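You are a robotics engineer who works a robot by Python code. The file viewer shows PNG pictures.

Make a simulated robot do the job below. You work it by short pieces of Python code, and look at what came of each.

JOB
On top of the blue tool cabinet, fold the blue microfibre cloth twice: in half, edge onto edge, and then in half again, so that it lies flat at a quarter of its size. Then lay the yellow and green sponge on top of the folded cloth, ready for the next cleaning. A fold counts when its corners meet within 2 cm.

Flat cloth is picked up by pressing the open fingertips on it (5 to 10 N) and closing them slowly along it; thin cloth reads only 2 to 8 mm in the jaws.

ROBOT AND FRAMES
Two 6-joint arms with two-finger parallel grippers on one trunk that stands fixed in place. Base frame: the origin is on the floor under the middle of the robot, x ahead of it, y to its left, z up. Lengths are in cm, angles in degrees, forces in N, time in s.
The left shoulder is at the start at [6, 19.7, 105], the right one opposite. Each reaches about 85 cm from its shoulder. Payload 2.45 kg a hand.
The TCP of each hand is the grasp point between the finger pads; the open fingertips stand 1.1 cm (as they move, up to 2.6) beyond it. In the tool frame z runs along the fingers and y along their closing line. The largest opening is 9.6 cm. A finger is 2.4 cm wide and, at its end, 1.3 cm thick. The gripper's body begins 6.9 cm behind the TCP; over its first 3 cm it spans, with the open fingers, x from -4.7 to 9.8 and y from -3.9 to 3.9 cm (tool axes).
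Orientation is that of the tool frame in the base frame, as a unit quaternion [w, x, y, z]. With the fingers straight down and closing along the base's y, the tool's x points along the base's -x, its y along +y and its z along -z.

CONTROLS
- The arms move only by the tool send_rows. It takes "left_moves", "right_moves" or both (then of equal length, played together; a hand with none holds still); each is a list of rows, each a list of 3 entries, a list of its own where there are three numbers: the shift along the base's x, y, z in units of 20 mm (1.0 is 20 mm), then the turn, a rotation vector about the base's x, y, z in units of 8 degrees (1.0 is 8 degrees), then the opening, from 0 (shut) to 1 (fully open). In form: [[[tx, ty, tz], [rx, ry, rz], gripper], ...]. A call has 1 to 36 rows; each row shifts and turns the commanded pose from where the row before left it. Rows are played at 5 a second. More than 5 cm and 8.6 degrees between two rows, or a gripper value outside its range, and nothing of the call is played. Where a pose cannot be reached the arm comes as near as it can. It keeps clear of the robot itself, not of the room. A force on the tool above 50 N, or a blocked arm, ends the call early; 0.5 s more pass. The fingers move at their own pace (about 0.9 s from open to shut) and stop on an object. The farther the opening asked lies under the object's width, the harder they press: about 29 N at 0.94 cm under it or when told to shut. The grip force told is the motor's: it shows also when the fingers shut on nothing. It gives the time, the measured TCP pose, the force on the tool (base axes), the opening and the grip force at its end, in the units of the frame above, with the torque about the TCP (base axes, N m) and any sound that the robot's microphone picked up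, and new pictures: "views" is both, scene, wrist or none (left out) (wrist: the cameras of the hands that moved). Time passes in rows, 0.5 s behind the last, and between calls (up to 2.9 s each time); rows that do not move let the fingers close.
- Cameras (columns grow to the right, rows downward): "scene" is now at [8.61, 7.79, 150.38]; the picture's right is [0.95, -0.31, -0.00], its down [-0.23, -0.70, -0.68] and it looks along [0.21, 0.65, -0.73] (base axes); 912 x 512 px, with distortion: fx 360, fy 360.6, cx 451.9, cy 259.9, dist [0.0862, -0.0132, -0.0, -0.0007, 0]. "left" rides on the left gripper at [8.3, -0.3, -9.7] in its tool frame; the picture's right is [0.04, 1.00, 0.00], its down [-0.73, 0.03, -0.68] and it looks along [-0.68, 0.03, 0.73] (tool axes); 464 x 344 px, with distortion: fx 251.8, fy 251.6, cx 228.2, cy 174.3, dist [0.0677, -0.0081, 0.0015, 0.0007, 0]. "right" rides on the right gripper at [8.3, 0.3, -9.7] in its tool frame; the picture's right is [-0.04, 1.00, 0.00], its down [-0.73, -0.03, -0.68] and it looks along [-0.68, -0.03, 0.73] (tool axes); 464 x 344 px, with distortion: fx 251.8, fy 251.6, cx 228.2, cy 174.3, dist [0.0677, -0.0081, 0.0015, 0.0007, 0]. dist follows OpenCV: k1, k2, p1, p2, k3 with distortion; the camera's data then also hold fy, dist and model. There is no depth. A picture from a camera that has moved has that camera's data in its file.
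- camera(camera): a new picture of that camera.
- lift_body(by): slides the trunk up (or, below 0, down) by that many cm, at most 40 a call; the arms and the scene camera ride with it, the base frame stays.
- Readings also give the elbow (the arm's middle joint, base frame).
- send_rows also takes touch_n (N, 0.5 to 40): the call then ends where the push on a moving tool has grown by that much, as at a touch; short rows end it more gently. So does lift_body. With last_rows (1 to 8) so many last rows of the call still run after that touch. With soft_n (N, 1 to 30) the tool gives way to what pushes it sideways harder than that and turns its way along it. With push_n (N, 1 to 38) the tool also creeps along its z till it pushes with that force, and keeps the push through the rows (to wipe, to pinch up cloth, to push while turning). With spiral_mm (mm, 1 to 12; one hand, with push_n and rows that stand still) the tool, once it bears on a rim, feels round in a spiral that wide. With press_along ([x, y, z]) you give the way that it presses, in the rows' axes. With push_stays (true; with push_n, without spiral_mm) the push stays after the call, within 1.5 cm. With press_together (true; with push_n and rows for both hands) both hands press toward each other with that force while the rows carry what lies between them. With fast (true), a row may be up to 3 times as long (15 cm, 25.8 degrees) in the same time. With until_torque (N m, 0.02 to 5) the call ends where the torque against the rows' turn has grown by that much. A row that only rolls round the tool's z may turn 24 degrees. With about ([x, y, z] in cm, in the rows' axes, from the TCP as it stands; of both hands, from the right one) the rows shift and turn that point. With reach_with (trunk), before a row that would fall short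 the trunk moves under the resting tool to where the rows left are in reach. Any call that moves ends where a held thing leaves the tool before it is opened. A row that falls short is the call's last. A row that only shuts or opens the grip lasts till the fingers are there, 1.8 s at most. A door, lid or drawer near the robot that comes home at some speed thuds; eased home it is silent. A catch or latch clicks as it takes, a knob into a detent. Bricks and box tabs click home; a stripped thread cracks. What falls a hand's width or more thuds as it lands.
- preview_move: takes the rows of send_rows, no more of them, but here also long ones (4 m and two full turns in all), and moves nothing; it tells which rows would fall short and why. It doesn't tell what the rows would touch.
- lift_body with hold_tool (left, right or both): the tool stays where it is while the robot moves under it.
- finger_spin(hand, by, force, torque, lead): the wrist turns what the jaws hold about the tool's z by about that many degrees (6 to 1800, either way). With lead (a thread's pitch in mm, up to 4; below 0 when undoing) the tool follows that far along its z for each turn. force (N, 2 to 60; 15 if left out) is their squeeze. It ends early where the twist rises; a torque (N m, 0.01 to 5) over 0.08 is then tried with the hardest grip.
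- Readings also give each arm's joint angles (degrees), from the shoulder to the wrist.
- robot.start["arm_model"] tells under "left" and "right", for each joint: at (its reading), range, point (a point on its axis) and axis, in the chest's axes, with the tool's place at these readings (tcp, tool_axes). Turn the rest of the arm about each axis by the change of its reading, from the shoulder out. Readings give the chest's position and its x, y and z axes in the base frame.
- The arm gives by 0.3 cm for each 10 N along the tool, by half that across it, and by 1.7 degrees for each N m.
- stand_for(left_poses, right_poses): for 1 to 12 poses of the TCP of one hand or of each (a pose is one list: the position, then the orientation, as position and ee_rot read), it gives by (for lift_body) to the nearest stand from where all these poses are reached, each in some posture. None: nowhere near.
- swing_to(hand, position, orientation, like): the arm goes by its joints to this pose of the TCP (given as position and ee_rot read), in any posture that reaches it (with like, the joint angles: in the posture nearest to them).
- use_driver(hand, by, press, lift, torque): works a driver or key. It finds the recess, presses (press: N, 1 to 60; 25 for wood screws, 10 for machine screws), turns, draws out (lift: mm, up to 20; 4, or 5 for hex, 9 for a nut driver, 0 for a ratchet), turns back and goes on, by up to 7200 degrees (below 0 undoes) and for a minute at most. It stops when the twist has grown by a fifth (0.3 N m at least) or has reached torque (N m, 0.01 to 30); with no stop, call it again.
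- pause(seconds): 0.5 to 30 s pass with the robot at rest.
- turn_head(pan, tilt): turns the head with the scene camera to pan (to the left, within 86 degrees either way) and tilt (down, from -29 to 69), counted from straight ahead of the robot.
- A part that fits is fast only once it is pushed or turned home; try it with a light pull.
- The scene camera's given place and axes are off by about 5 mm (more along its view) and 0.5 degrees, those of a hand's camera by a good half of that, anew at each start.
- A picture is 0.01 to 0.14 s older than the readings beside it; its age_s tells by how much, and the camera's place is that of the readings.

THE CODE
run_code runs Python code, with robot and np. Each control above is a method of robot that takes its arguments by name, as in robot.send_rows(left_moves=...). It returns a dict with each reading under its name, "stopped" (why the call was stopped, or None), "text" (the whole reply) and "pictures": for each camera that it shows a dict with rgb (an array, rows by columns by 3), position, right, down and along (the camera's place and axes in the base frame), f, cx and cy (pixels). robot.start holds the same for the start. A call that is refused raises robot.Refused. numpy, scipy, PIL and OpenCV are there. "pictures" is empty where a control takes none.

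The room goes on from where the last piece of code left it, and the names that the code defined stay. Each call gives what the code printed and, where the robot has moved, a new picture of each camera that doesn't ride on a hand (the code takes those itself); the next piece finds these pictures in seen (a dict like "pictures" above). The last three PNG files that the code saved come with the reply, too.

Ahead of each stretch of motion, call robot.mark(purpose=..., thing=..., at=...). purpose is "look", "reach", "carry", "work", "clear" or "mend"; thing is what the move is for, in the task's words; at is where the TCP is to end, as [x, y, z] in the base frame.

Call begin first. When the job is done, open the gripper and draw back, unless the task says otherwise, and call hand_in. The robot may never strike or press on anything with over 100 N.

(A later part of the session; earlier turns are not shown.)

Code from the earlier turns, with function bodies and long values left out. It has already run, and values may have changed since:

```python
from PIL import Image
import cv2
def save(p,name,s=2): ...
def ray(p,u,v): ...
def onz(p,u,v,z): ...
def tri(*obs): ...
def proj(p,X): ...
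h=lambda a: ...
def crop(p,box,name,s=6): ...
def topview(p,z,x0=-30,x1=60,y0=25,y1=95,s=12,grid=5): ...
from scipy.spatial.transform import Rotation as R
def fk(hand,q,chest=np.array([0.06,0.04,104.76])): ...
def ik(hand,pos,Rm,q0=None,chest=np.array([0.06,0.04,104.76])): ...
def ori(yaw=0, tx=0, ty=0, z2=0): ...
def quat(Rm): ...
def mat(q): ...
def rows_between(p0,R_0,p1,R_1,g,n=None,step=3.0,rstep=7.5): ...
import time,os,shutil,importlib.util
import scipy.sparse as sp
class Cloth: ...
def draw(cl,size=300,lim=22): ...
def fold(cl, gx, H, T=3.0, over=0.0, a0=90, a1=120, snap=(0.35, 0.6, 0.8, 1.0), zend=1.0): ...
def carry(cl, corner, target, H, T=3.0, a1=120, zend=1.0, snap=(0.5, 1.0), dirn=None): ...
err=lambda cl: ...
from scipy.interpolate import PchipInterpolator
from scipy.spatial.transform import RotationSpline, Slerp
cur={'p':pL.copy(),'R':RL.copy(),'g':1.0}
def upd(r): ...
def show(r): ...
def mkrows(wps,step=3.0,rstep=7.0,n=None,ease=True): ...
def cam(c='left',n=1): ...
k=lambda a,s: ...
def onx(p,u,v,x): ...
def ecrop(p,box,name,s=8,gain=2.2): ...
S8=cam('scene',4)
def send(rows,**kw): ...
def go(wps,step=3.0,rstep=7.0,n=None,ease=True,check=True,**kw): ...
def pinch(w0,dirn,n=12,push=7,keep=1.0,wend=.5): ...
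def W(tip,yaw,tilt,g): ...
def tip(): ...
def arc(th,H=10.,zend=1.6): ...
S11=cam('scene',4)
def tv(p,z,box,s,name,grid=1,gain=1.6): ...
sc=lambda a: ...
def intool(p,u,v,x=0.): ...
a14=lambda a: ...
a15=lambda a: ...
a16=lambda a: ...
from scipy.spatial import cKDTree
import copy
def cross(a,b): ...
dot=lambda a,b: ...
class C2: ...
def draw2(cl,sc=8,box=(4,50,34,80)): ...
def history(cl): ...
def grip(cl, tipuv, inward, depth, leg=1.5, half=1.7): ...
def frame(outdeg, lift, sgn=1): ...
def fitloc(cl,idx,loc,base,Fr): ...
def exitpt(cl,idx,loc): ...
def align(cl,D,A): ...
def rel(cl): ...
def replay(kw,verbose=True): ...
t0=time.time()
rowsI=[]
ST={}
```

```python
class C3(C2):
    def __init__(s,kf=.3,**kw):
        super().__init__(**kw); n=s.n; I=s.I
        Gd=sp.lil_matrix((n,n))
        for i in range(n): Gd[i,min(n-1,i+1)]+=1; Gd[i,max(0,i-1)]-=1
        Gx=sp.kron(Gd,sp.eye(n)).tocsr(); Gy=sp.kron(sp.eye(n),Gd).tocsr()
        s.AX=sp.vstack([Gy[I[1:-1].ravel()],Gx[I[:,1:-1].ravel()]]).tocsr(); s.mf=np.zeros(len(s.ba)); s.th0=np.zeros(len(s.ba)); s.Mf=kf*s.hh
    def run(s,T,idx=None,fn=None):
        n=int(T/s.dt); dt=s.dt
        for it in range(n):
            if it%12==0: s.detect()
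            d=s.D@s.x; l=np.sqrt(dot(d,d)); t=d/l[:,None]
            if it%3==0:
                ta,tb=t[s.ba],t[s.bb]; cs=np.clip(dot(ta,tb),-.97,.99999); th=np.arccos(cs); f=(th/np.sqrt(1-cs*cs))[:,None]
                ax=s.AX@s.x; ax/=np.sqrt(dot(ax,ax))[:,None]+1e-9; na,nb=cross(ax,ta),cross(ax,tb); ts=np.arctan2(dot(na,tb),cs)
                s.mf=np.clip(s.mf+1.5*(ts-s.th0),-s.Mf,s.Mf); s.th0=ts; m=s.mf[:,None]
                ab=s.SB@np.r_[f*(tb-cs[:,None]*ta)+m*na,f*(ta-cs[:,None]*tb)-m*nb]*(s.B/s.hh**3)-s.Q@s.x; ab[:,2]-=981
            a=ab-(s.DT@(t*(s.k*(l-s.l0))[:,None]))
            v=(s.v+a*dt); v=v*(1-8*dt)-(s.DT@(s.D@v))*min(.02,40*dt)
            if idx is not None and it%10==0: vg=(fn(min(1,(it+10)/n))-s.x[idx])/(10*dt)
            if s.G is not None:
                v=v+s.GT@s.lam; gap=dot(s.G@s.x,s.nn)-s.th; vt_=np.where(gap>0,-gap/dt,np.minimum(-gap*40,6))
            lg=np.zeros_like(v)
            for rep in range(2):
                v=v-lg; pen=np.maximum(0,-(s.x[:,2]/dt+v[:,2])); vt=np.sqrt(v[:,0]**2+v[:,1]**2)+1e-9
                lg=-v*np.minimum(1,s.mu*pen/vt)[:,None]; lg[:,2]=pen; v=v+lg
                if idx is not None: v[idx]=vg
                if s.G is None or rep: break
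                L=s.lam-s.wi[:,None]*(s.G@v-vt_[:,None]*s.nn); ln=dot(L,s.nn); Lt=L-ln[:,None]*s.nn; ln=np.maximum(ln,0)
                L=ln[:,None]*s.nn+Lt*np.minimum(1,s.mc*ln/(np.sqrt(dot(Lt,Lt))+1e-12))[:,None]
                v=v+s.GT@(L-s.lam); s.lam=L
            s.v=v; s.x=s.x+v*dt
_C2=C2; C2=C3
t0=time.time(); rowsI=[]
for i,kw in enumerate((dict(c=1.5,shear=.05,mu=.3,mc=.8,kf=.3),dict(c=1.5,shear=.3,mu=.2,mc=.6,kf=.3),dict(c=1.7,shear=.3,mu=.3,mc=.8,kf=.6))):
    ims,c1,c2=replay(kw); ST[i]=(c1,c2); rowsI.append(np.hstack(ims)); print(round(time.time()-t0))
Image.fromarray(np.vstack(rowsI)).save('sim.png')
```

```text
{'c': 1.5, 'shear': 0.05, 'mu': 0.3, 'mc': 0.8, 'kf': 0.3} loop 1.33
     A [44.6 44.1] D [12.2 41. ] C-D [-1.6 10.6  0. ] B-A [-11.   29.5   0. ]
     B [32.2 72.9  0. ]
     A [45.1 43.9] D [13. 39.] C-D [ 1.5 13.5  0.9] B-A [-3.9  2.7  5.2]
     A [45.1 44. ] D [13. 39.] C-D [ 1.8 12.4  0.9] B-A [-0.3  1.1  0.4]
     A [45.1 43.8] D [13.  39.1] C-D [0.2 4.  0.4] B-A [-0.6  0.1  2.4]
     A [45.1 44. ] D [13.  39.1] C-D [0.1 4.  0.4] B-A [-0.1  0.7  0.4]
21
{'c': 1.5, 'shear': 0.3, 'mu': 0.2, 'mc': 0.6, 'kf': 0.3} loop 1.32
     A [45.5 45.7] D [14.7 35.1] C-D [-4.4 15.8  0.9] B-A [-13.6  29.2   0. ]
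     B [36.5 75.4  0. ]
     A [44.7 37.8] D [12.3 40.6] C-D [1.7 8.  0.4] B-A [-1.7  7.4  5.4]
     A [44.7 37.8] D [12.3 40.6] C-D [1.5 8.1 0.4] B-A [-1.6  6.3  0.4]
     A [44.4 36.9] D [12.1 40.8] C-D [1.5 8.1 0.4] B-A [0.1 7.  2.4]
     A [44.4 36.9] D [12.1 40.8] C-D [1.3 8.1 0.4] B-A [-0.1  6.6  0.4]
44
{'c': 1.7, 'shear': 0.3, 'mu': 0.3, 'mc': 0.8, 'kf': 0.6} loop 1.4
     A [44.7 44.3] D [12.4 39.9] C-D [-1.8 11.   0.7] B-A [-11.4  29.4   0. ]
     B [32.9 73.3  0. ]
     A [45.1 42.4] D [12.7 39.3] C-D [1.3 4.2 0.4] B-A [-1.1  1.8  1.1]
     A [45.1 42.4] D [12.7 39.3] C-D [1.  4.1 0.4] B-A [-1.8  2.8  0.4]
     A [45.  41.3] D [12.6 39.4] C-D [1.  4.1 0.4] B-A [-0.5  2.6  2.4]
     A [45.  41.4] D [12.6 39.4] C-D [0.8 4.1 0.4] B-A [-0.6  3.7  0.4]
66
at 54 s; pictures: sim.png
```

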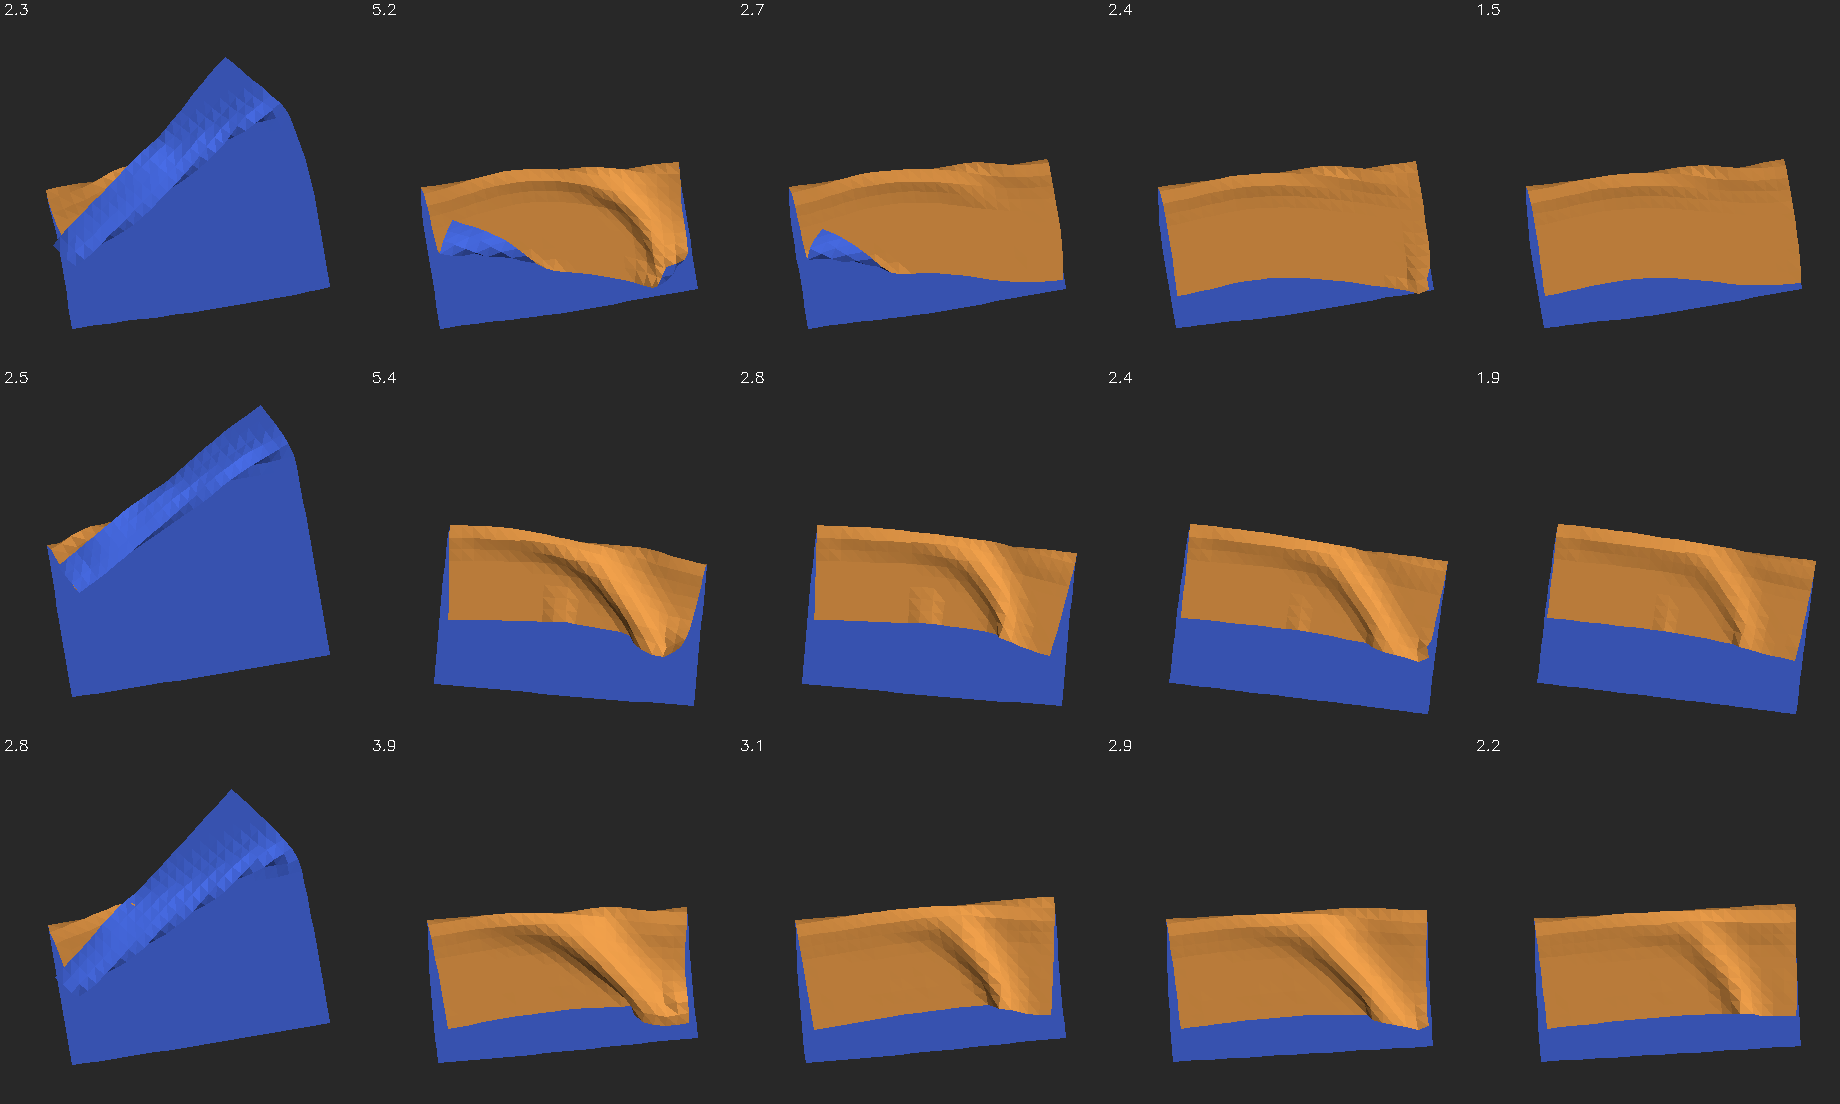

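```python
def replay(kw,yend=48.6,verbose=True):
    cl=C3(**kw); ims=[]; hh=cl.hh; Rx=lambda a:R.from_euler('x',a,degrees=True).as_matrix()
    j=int(round((32.5-5.6)/hh)); idx=cl.I[0:3,j:j+2].ravel(); base=cl.x[cl.I[1,j]].copy(); loc=cl.x[idx]-base
    cl.path(idx,loc,[base,base+[0,0,.3],[13.4,68.6,2.8],[13.5,64.5,6.5],[13.8,59.5,7.7],[13.5,54,5.6],[12.9,yend,1.0]],[Rx(0)]+[Rx(90)]*6); cl.run(.4)
    out=[rel(cl)]; align(cl,np.array([13,38.95]),[44.75,44.18]); ims.append(draw2(cl)); out.append(('B',cl.corners()['B']))
    idx,loc=grip(cl,np.array([32.5,32.5]),[-1,-1],4.4); b=exitpt(cl,idx,loc); loc=fitloc(cl,idx,loc,b,frame(95,0))
    q0=np.array([30.83,65.0]); q1=np.array([41.0,46.43]); pts=[b,b+[0,0,.2]]; Rs=[frame(95,0),frame(95,90)]
    for th in (25,50,75,100,125,150,180):
        f=(1-np.cos(np.radians(th)))/2; pts.append(np.r_[q0+(q1-q0)*f+(b[:2]-q0)*(1-f),10*np.sin(np.radians(th))+1.9*f]); Rs.append(frame(95+52*th/180,90+55*max(0,th-50)/130))
    cl.path(idx,loc,pts,Rs); out.append(rel(cl)); ims.append(draw2(cl)); cl.run(.6); out.append(rel(cl)); ims.append(draw2(cl))
    c1=copy.deepcopy(cl)
    idx,loc=grip(cl,np.array([32.5,32.5]),[-1,-1],1.3,half=1.3); b=exitpt(cl,idx,loc); loc=fitloc(cl,idx,loc,b,frame(-32,0))
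    cl.path(idx,loc,[b,b+[-.3,.3,.6],[42.7,47.2,4.6],[42.95,46.1,7.6],[43.35,44.9,4.9],[43.58,44.43,1.6]],[frame(-32,a) for a in (0,55,55,50,42,36)])
    out.append(rel(cl)); ims.append(draw2(cl)); c2=copy.deepcopy(cl); c2.hold=(idx,loc); cl.run(.6); out.append(rel(cl)); ims.append(draw2(cl))
    if verbose:
        print(kw,'loop',cl.x[cl.I[0,8:15],2].max().round(2))
        for o_ in out: print('    ',*o_)
    return ims,c1,c2
t0=time.time(); rowsI=[]
for i,kw in enumerate((dict(c=1.5,shear=.3,mu=.42,mc=.8,kf=.6),dict(c=1.8,shear=.3,mu=.42,mc=.6,kf=.6),dict(c=1.5,shear=.15,mu=.5,mc=.6,kf=1.0),dict(c=1.9,shear=.3,mu=.4,mc=.9,kf=.35),dict(c=1.3,shear=.5,mu=.36,mc=.5,kf=.7))):
    ims,c1,c2=replay(kw); ST[i]=(c1,c2); rowsI.append(np.hstack(ims)); print(round(time.time()-t0))
Image.fromarray(np.vstack(rowsI)).save('sim.png')
```

```text
{'c': 1.5, 'shear': 0.3, 'mu': 0.42, 'mc': 0.8, 'kf': 0.6} loop 1.49
     A [44.3 43.7] D [11.8 41.4] C-D [-1.2  8.2  0.2] B-A [-10.7  28.3   0. ]
     B [31.9 71.4  0. ]
     A [45.1 44.1] D [13. 39.] C-D [1.3 2.5 2.3] B-A [-1.2  0.5  4.5]
     A [45.1 44.1] D [13. 39.] C-D [1.  1.8 0.4] B-A [-1.7  0.3  0.4]
     A [45.1 44. ] D [13. 39.] C-D [0.8 1.8 0.4] B-A [-0.6 -0.1  2.4]
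     A [45.1 44. ] D [13. 39.] C-D [0.7 1.8 0.4] B-A [-1.4  0.3  0.4]
23
{'c': 1.8, 'shear': 0.3, 'mu': 0.42, 'mc': 0.6, 'kf': 0.6} loop 1.46
     A [44.4 43.5] D [11.9 42.2] C-D [-1.5  7.5  1.4] B-A [-11.1  28.5   0. ]
     B [30.7 71.2  0. ]
     A [45.1 44.2] D [13. 39.] C-D [-0.3  1.4  0.4] B-A [-0.7 -0.2  2.6]
     A [45.1 44.2] D [13. 39.] C-D [-0.4  1.5  0.3] B-A [-0.4  0.6  0.4]
     A [45.1 44.2] D [13. 39.] C-D [-0.4  1.5  0.3] B-A [-0.6 -0.3  2.4]
     A [45.1 44.2] D [13. 39.] C-D [-0.4  1.5  0.3] B-A [-0.4  0.4  0.4]
45
{'c': 1.5, 'shear': 0.15, 'mu': 0.5, 'mc': 0.6, 'kf': 1.0} loop 1.4
     A [44.3 43.4] D [11.8 43. ] C-D [-1.3  6.8  0.6] B-A [-10.9  28.6   0. ]
     B [30.  70.9  0. ]
     A [45.1 44.2] D [13. 39.] C-D [1.1 1.4 1.7] B-A [-0.8 -0.1  3.3]
     A [45.1 44.2] D [13. 39.] C-D [0.8 1.1 0.4] B-A [0.5 1.8 0.3]
     A [45.1 44.2] D [13. 39.] C-D [0.2 1.2 0.4] B-A [-0.6 -0.3  2.4]
     A [45.1 44.2] D [13. 39.] C-D [0.2 1.2 0.4] B-A [0.1 0.7 0.4]
67
{'c': 1.9, 'shear': 0.3, 'mu': 0.4, 'mc': 0.9, 'kf': 0.35} loop 1.74
     A [44.4 43.8] D [11.9 41.2] C-D [-1.5  8.6  1.3] B-A [-11.2  28.4   0. ]
     B [31.6 71.7  0. ]
     A [45.1 44. ] D [13. 39.] C-D [0.7 2.2 0.4] B-A [-0.8  0.   2.8]
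     A [45.1 44. ] D [13. 39.] C-D [0.5 2.2 0.4] B-A [0.2 2.6 0.4]
     A [45.  43.7] D [12.9 39. ] C-D [0.3 2.2 0.4] B-A [-0.5  0.2  2.4]
     A [45.  43.7] D [12.9 39. ] C-D [0.2 2.2 0.4] B-A [0.1 1.8 0.5]
89
{'c': 1.3, 'shear': 0.5, 'mu': 0.36, 'mc': 0.5, 'kf': 0.7} loop 1.46
     A [44.4 44.4] D [12.2 39.6] C-D [-1.8 10.3  0.4] B-A [-10.8  27.5   0. ]
     B [34.  71.5  0. ]
     A [45.1 43.7] D [13. 39.] C-D [ 1.  10.4  0.9] B-A [-2.5  1.8  5.6]
     A [45.1 43.7] D [13.  39.1] C-D [-0.8  3.3  2.5] B-A [-0.8  0.1  0.4]
     A [45.1 43.6] D [13.  39.1] C-D [-0.4  1.4  0.2] B-A [-0.6  0.3  2.4]
     A [45.1 43.6] D [13.  39.1] C-D [-0.5  1.4  0.4] B-A [-0.3  0.   0.4]
112
at 54 s; pictures: sim.png
```

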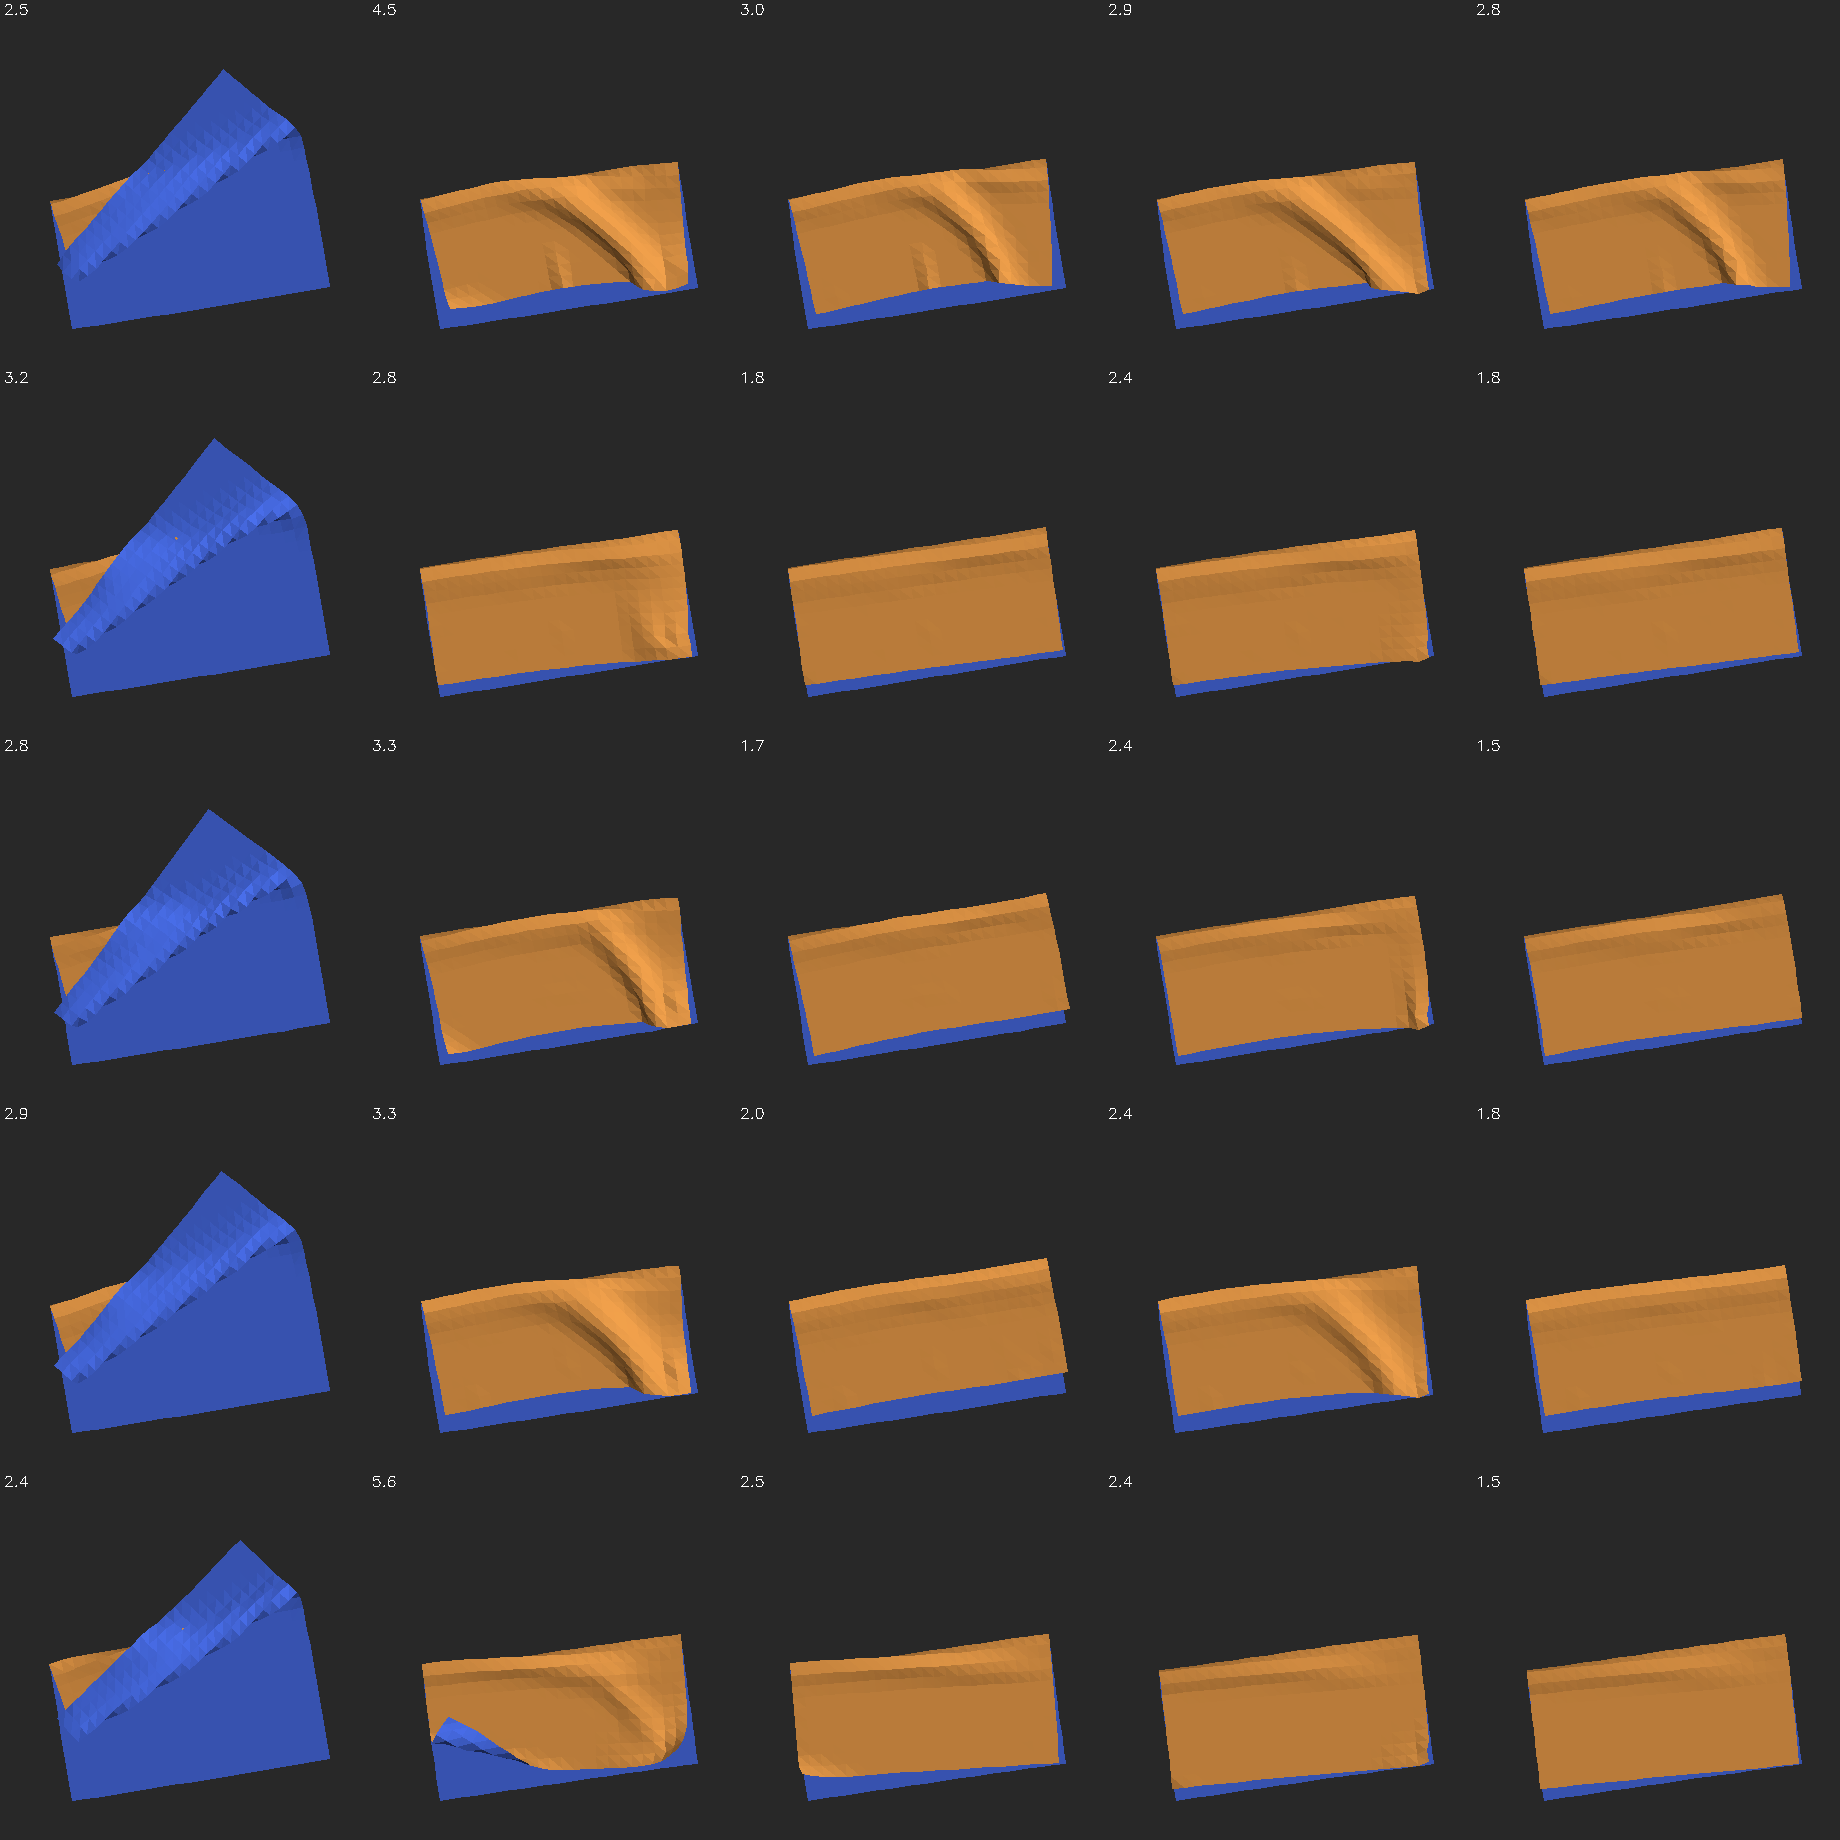

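```python
def folded(kw,v0=16.55,sk=.035,D=(13,39),ang=6.,r=.75):
    cl=C3(**kw); u_,v_=cl.uv.T; al=np.arctan(sk); e1=np.array([np.cos(al),np.sin(al)]); e2=np.array([-e1[1],e1[0]])
    q=cl.uv-[0,v0]; a=q@e1; b=q@e2; hl=np.pi*r/2
    ph=np.clip((b+hl)/r,0,np.pi); bb=np.where(b<-hl,b,np.where(b>hl,-b,-hl+r*np.sin(ph))); z=np.where(b>hl,np.maximum(cl.th+.02,2*r-(b-hl)*.3),r*(1-np.cos(ph)))
    xy=np.outer(a,e1)+np.outer(bb,e2)+[0,v0]; cl.x=np.c_[xy,z]@R.from_euler('z',ang,degrees=True).as_matrix().T+np.r_[D,0]
    cl.run(.5); return cl
PS=[dict(c=1.9,shear=.3,mu=.3,mc=.9,kf=.35),dict(c=1.6,shear=.1,mu=.3,mc=.7,kf=.6,n=21)]
BS=[folded(kw,16.6,.03) for kw in PS]
def relc(cl):
    c=cl.corners(); a=c['A'][:2]-c['D'][:2]; a/=np.linalg.norm(a); M=np.array([a,[-a[1],a[0]]])
    return 'A %s C-D %s B-A %s'%(c['A'][:2],(M@(c['C']-c['D'])[:2]).round(1),(M@(c['B']-c['A'])[:2]).round(1))
def tryB(c0,pts,lifts):
    cl=copy.deepcopy(c0); idx,loc=grip(cl,np.array([32.5,32.5]),[-1,-1],1.3,half=1.3); b=exitpt(cl,idx,loc); loc=fitloc(cl,idx,loc,b,frame(-32,0))
    cl.path(idx,loc,[b,b+[-.2,.2,.7]]+pts,[frame(-32,a) for a in [0,40]+lifts]); s1=relc(cl); im=draw2(cl); cl.run(.6); return cl,s1,np.vstack([im[140:],draw2(cl)[140:]])
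opts={'low':([[43.5,43.5,1.3],[43.5,40.5,1.3]],[36,36]),
      'peel':([[40.5,48,8],[37.5,53,13],[40.5,48,7.5],[43.5,42.3,1.3]],[70,90,70,36]),
      'peel2':([[41,48,8],[40,52,13],[42,47,7.5],[43.5,42.3,1.3]],[70,90,70,36]),
      'peel3':([[40,46,7],[38,48,11],[41,45,6],[43.5,42.3,1.3]],[60,80,60,36]),
      'left':([[42,43.5,1.3],[40.5,40.5,1.3],[43.5,41.3,1.3]],[36,36,36])}
t0=time.time(); rowsI=[]
for c0 in BS:
    print('start',relc(c0)); ims=[]
    for n_,(pts,lf) in opts.items():
        cl,s1,im=tryB(c0,pts,lf); ims.append(im); print('  ',n_,'held',s1,'| free',relc(cl),round(time.time()-t0))
    rowsI.append(np.hstack(ims))
Image.fromarray(np.vstack(rowsI)).save('sim.png')
```

```text
start A [45.3 42.4] C-D [1.  0.7] B-A [0.9 2.7]
   low held A [43.9 38.7] C-D [0.8 0.8] B-A [0.5 1.2] | free A [43.9 38.6] C-D [0.7 0.8] B-A [0.4 1.6] 4
   peel held A [44.7 40.3] C-D [1.  0.8] B-A [-0.3  1.4] | free A [44.7 40.2] C-D [1.  0.8] B-A [0.8 2.6] 14
   peel2 held A [44.7 40.5] C-D [1.5 0.6] B-A [-0.3  1.2] | free A [44.7 40.4] C-D [1.5 0.7] B-A [1.2 3. ] 24
   peel3 held A [44.7 40.6] C-D [0.8 0.8] B-A [-0.3  1.1] | free A [44.7 40.5] C-D [0.8 0.8] B-A [0.7 2.3] 32
   left held A [44.1 39.5] C-D [0.9 0.7] B-A [0.3 1.2] | free A [44.1 39.5] C-D [0.9 0.8] B-A [0.5 1.7] 38
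start A [45.3 42.4] C-D [1.  0.7] B-A [0.9 2.7]
   low held A [44.7 40. ] C-D [0.2 0.9] B-A [-0.3 -0.1] | free A [44.7 40.1] C-D [0.2 0.9] B-A [-0.1  0.5] 41
   peel held A [45.1 41.6] C-D [1.  0.7] B-A [-0.7  0.2] | free A [45.1 41.7] C-D [1.  0.7] B-A [0.6 1.7] 50
   peel2 held A [45.2 41.6] C-D [1.8 0.6] B-A [-0.8  0.2] | free A [45.1 41.6] C-D [1.6 0.5] B-A [1.3 2.7] 57
   peel3 held A [45.  41.6] C-D [0.9 0.7] B-A [-0.6  0.1] | free A [45.  41.7] C-D [0.8 0.7] B-A [0.6 1.6] 63
   left held A [44.6 40.4] C-D [0.8 0.8] B-A [-0.2  0.3] | free A [44.6 40.5] C-D [0.8 0.8] B-A [0.2 1. ] 67
at 54 s; pictures: sim.png
```

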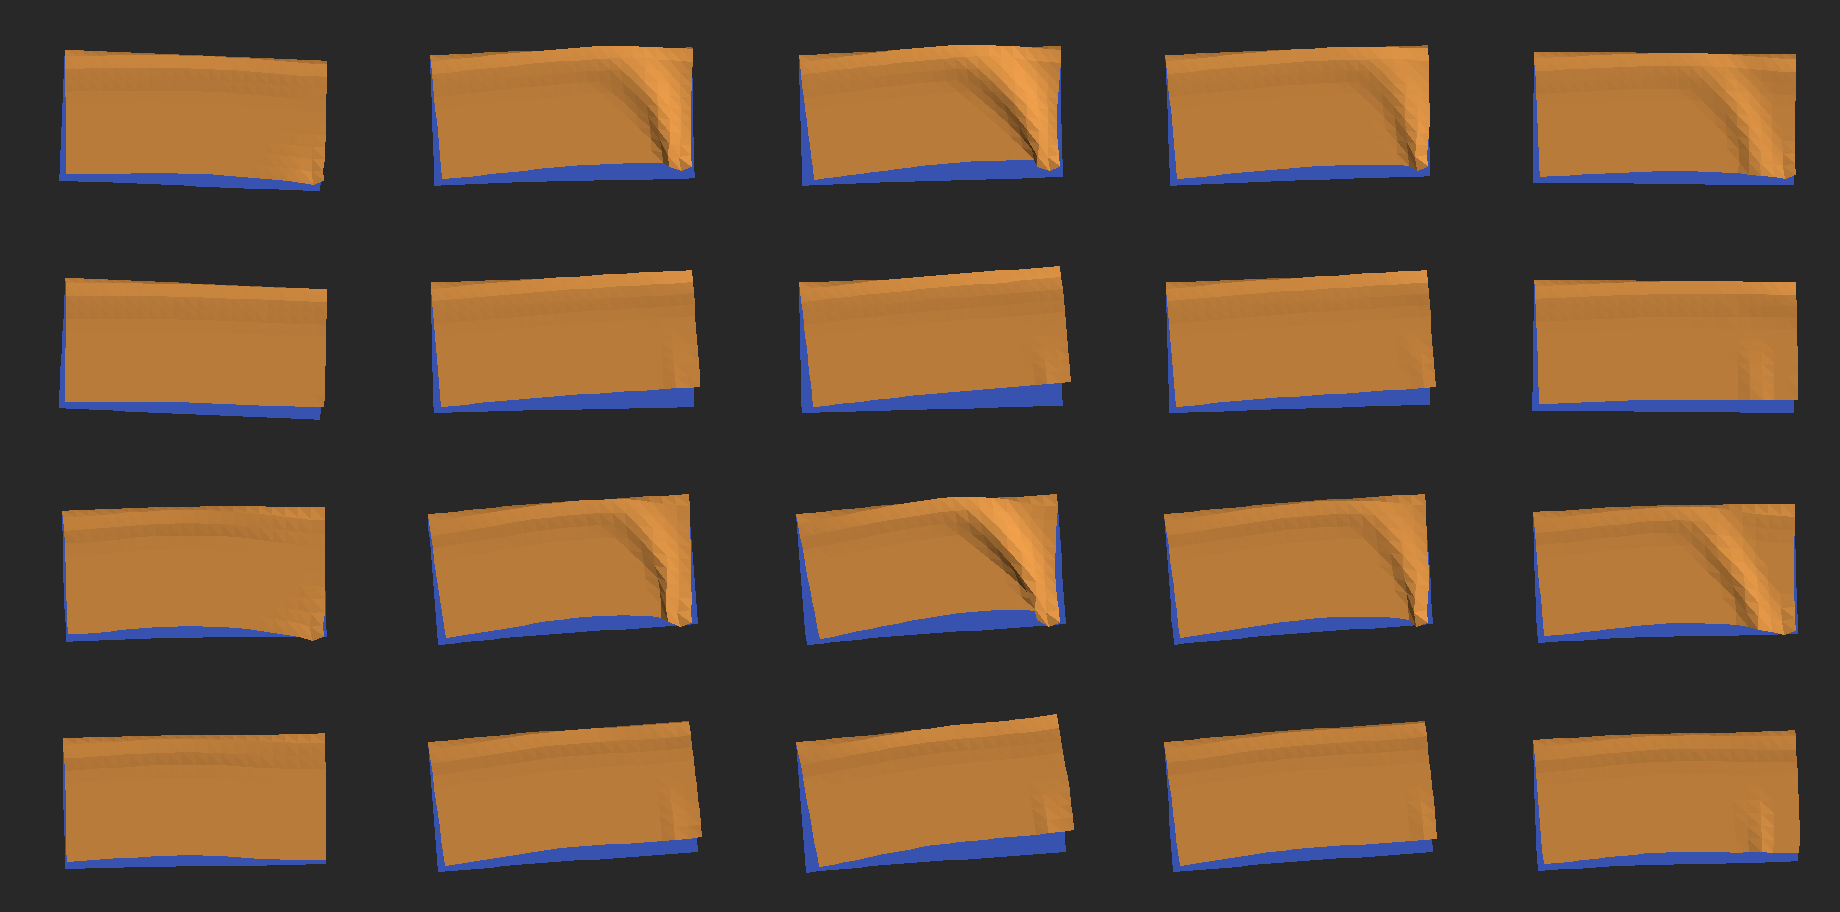

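```python
r=go([(cur['cmd']+[.3,-1.8,0],cur['Rc'],0)],n=4)
L19=cam(n=6); save(L19,'l.png',3); print(tip()); tv(L19,96.6,(25,48,36,64),38,'t2.png')
S19=cam('scene',8); tv(S19,96.3,(5,48,34,66),28,'t1.png',grid=2)
```

```text
t 58.1 stopped None pos [45.38, 41.54, 99.66] F [-0.3, 0.1, 0.7] T [-0.02, -0.02, -0.04] w 0.29 gf 28.7 q [9.2, 48.8, 0.0, 64.1, -49.6, 112.0, 58.4] chest [0.11, -0.03, 104.91]
   left joints allow a turn about the tool's z of: [230.0, -110.0]
   cmd [45.53 41.64 99.83] rot err 0.12
[43.6  42.65 98.13]
at 61 s; pictures: scene, l.png, t2.png, t1.png
```

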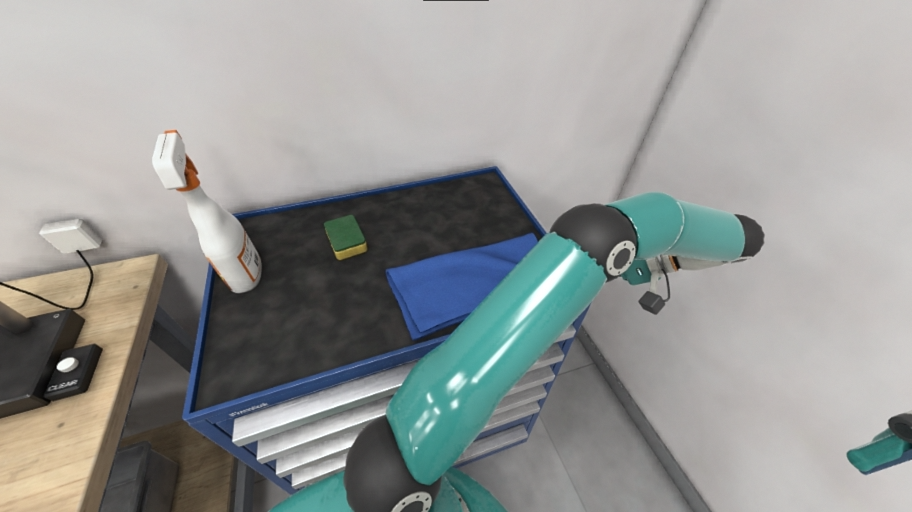

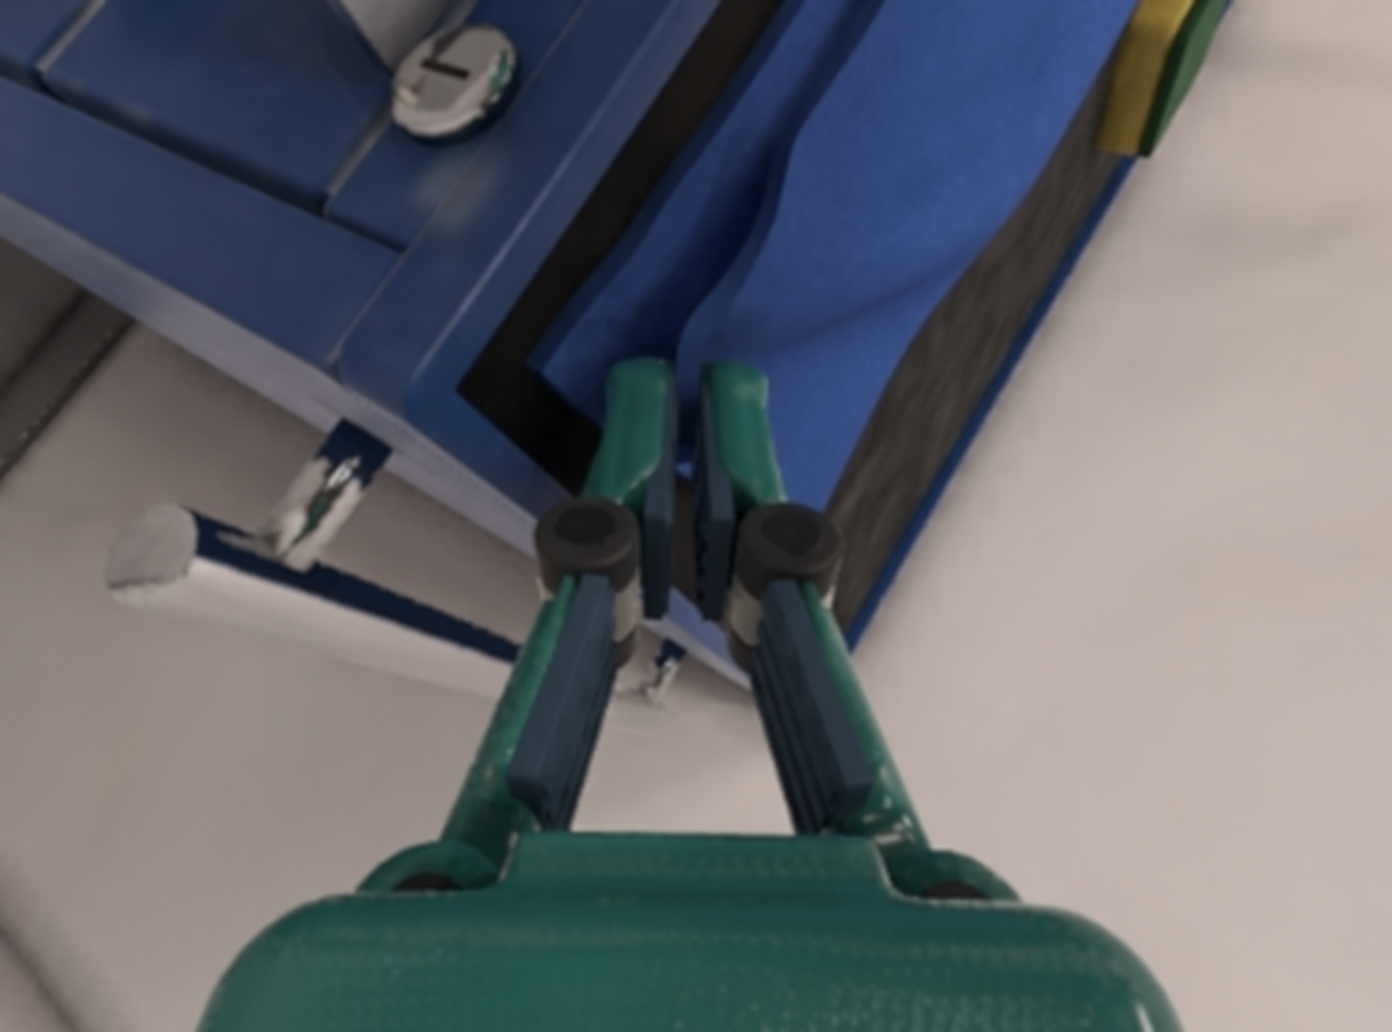

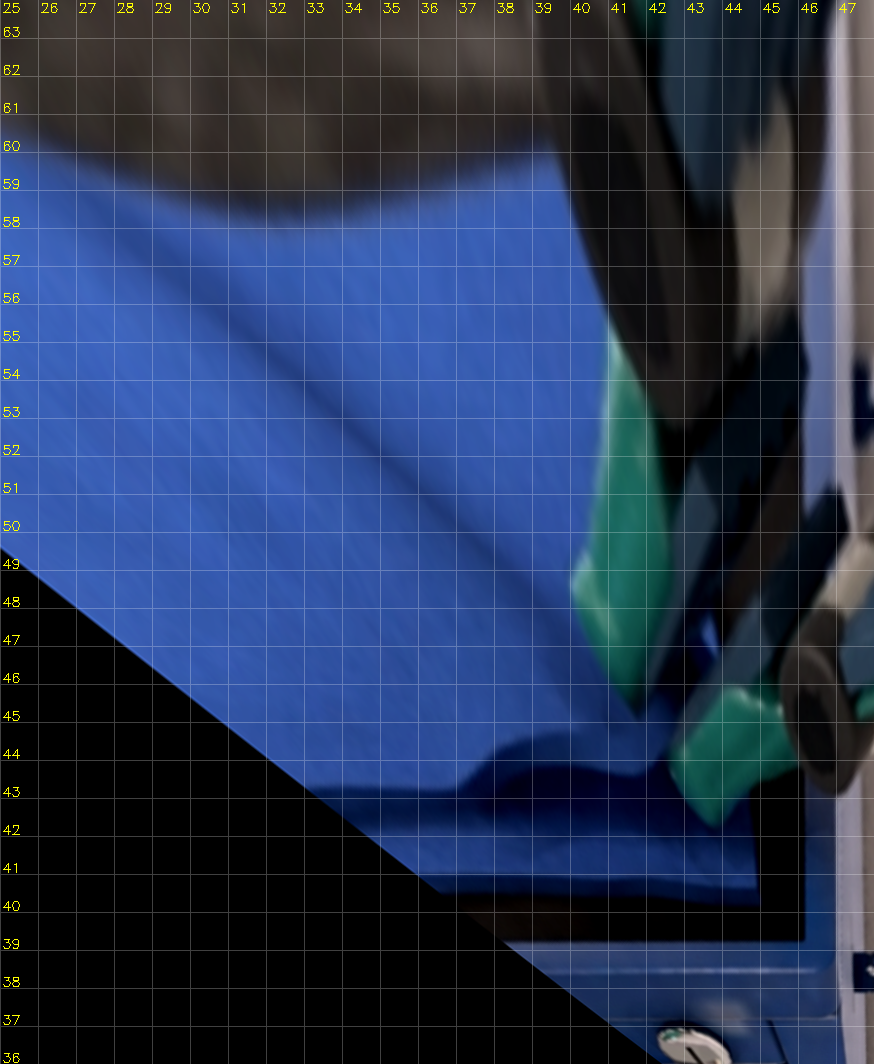

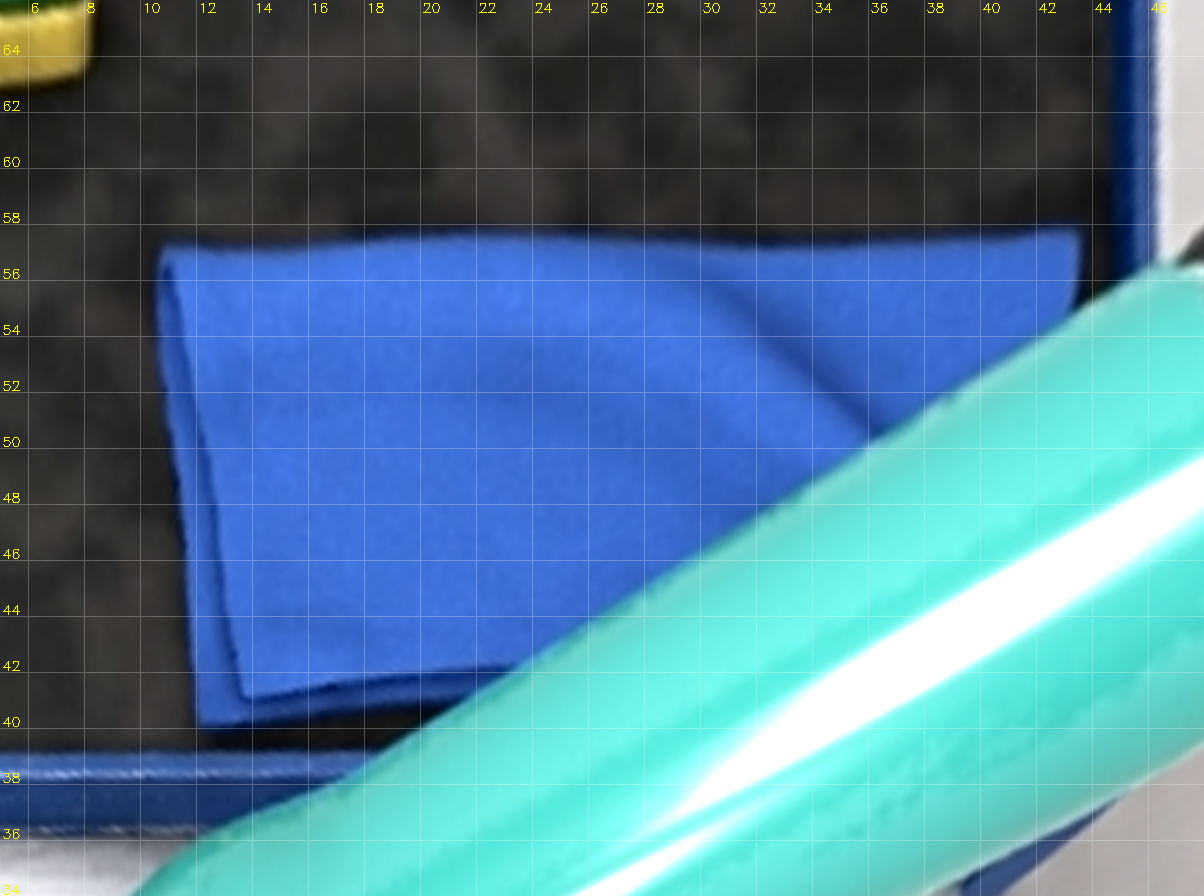

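```python
r=go([(cur['cmd']+[0.1,-2.5,0.6],cur['Rc'],0)],n=5,touch_n=3)
L20=cam(n=6); save(L20,'l.png',3); print(tip()); tv(L20,96.6,(25,48,36,64),38,'t2.png')
S20=cam('scene',8); tv(S20,96.3,(5,48,34,66),28,'t1.png',grid=2)
```

```text
t 65.6 stopped None pos [45.48, 39.02, 100.15] F [-0.3, 0.4, -0.2] T [-0.01, 0.0, -0.02] w 0.29 gf 29.3 q [6.5, 48.5, 0.0, 65.3, -47.6, 113.1, 60.9] chest [0.11, -0.03, 104.91]
   left joints allow a turn about the tool's z of: [230.0, -110.0]
   cmd [ 45.63  39.14 100.43] rot err 0.19
[43.7  40.13 98.62]
at 69 s; pictures: scene, l.png, t2.png, t1.png
```

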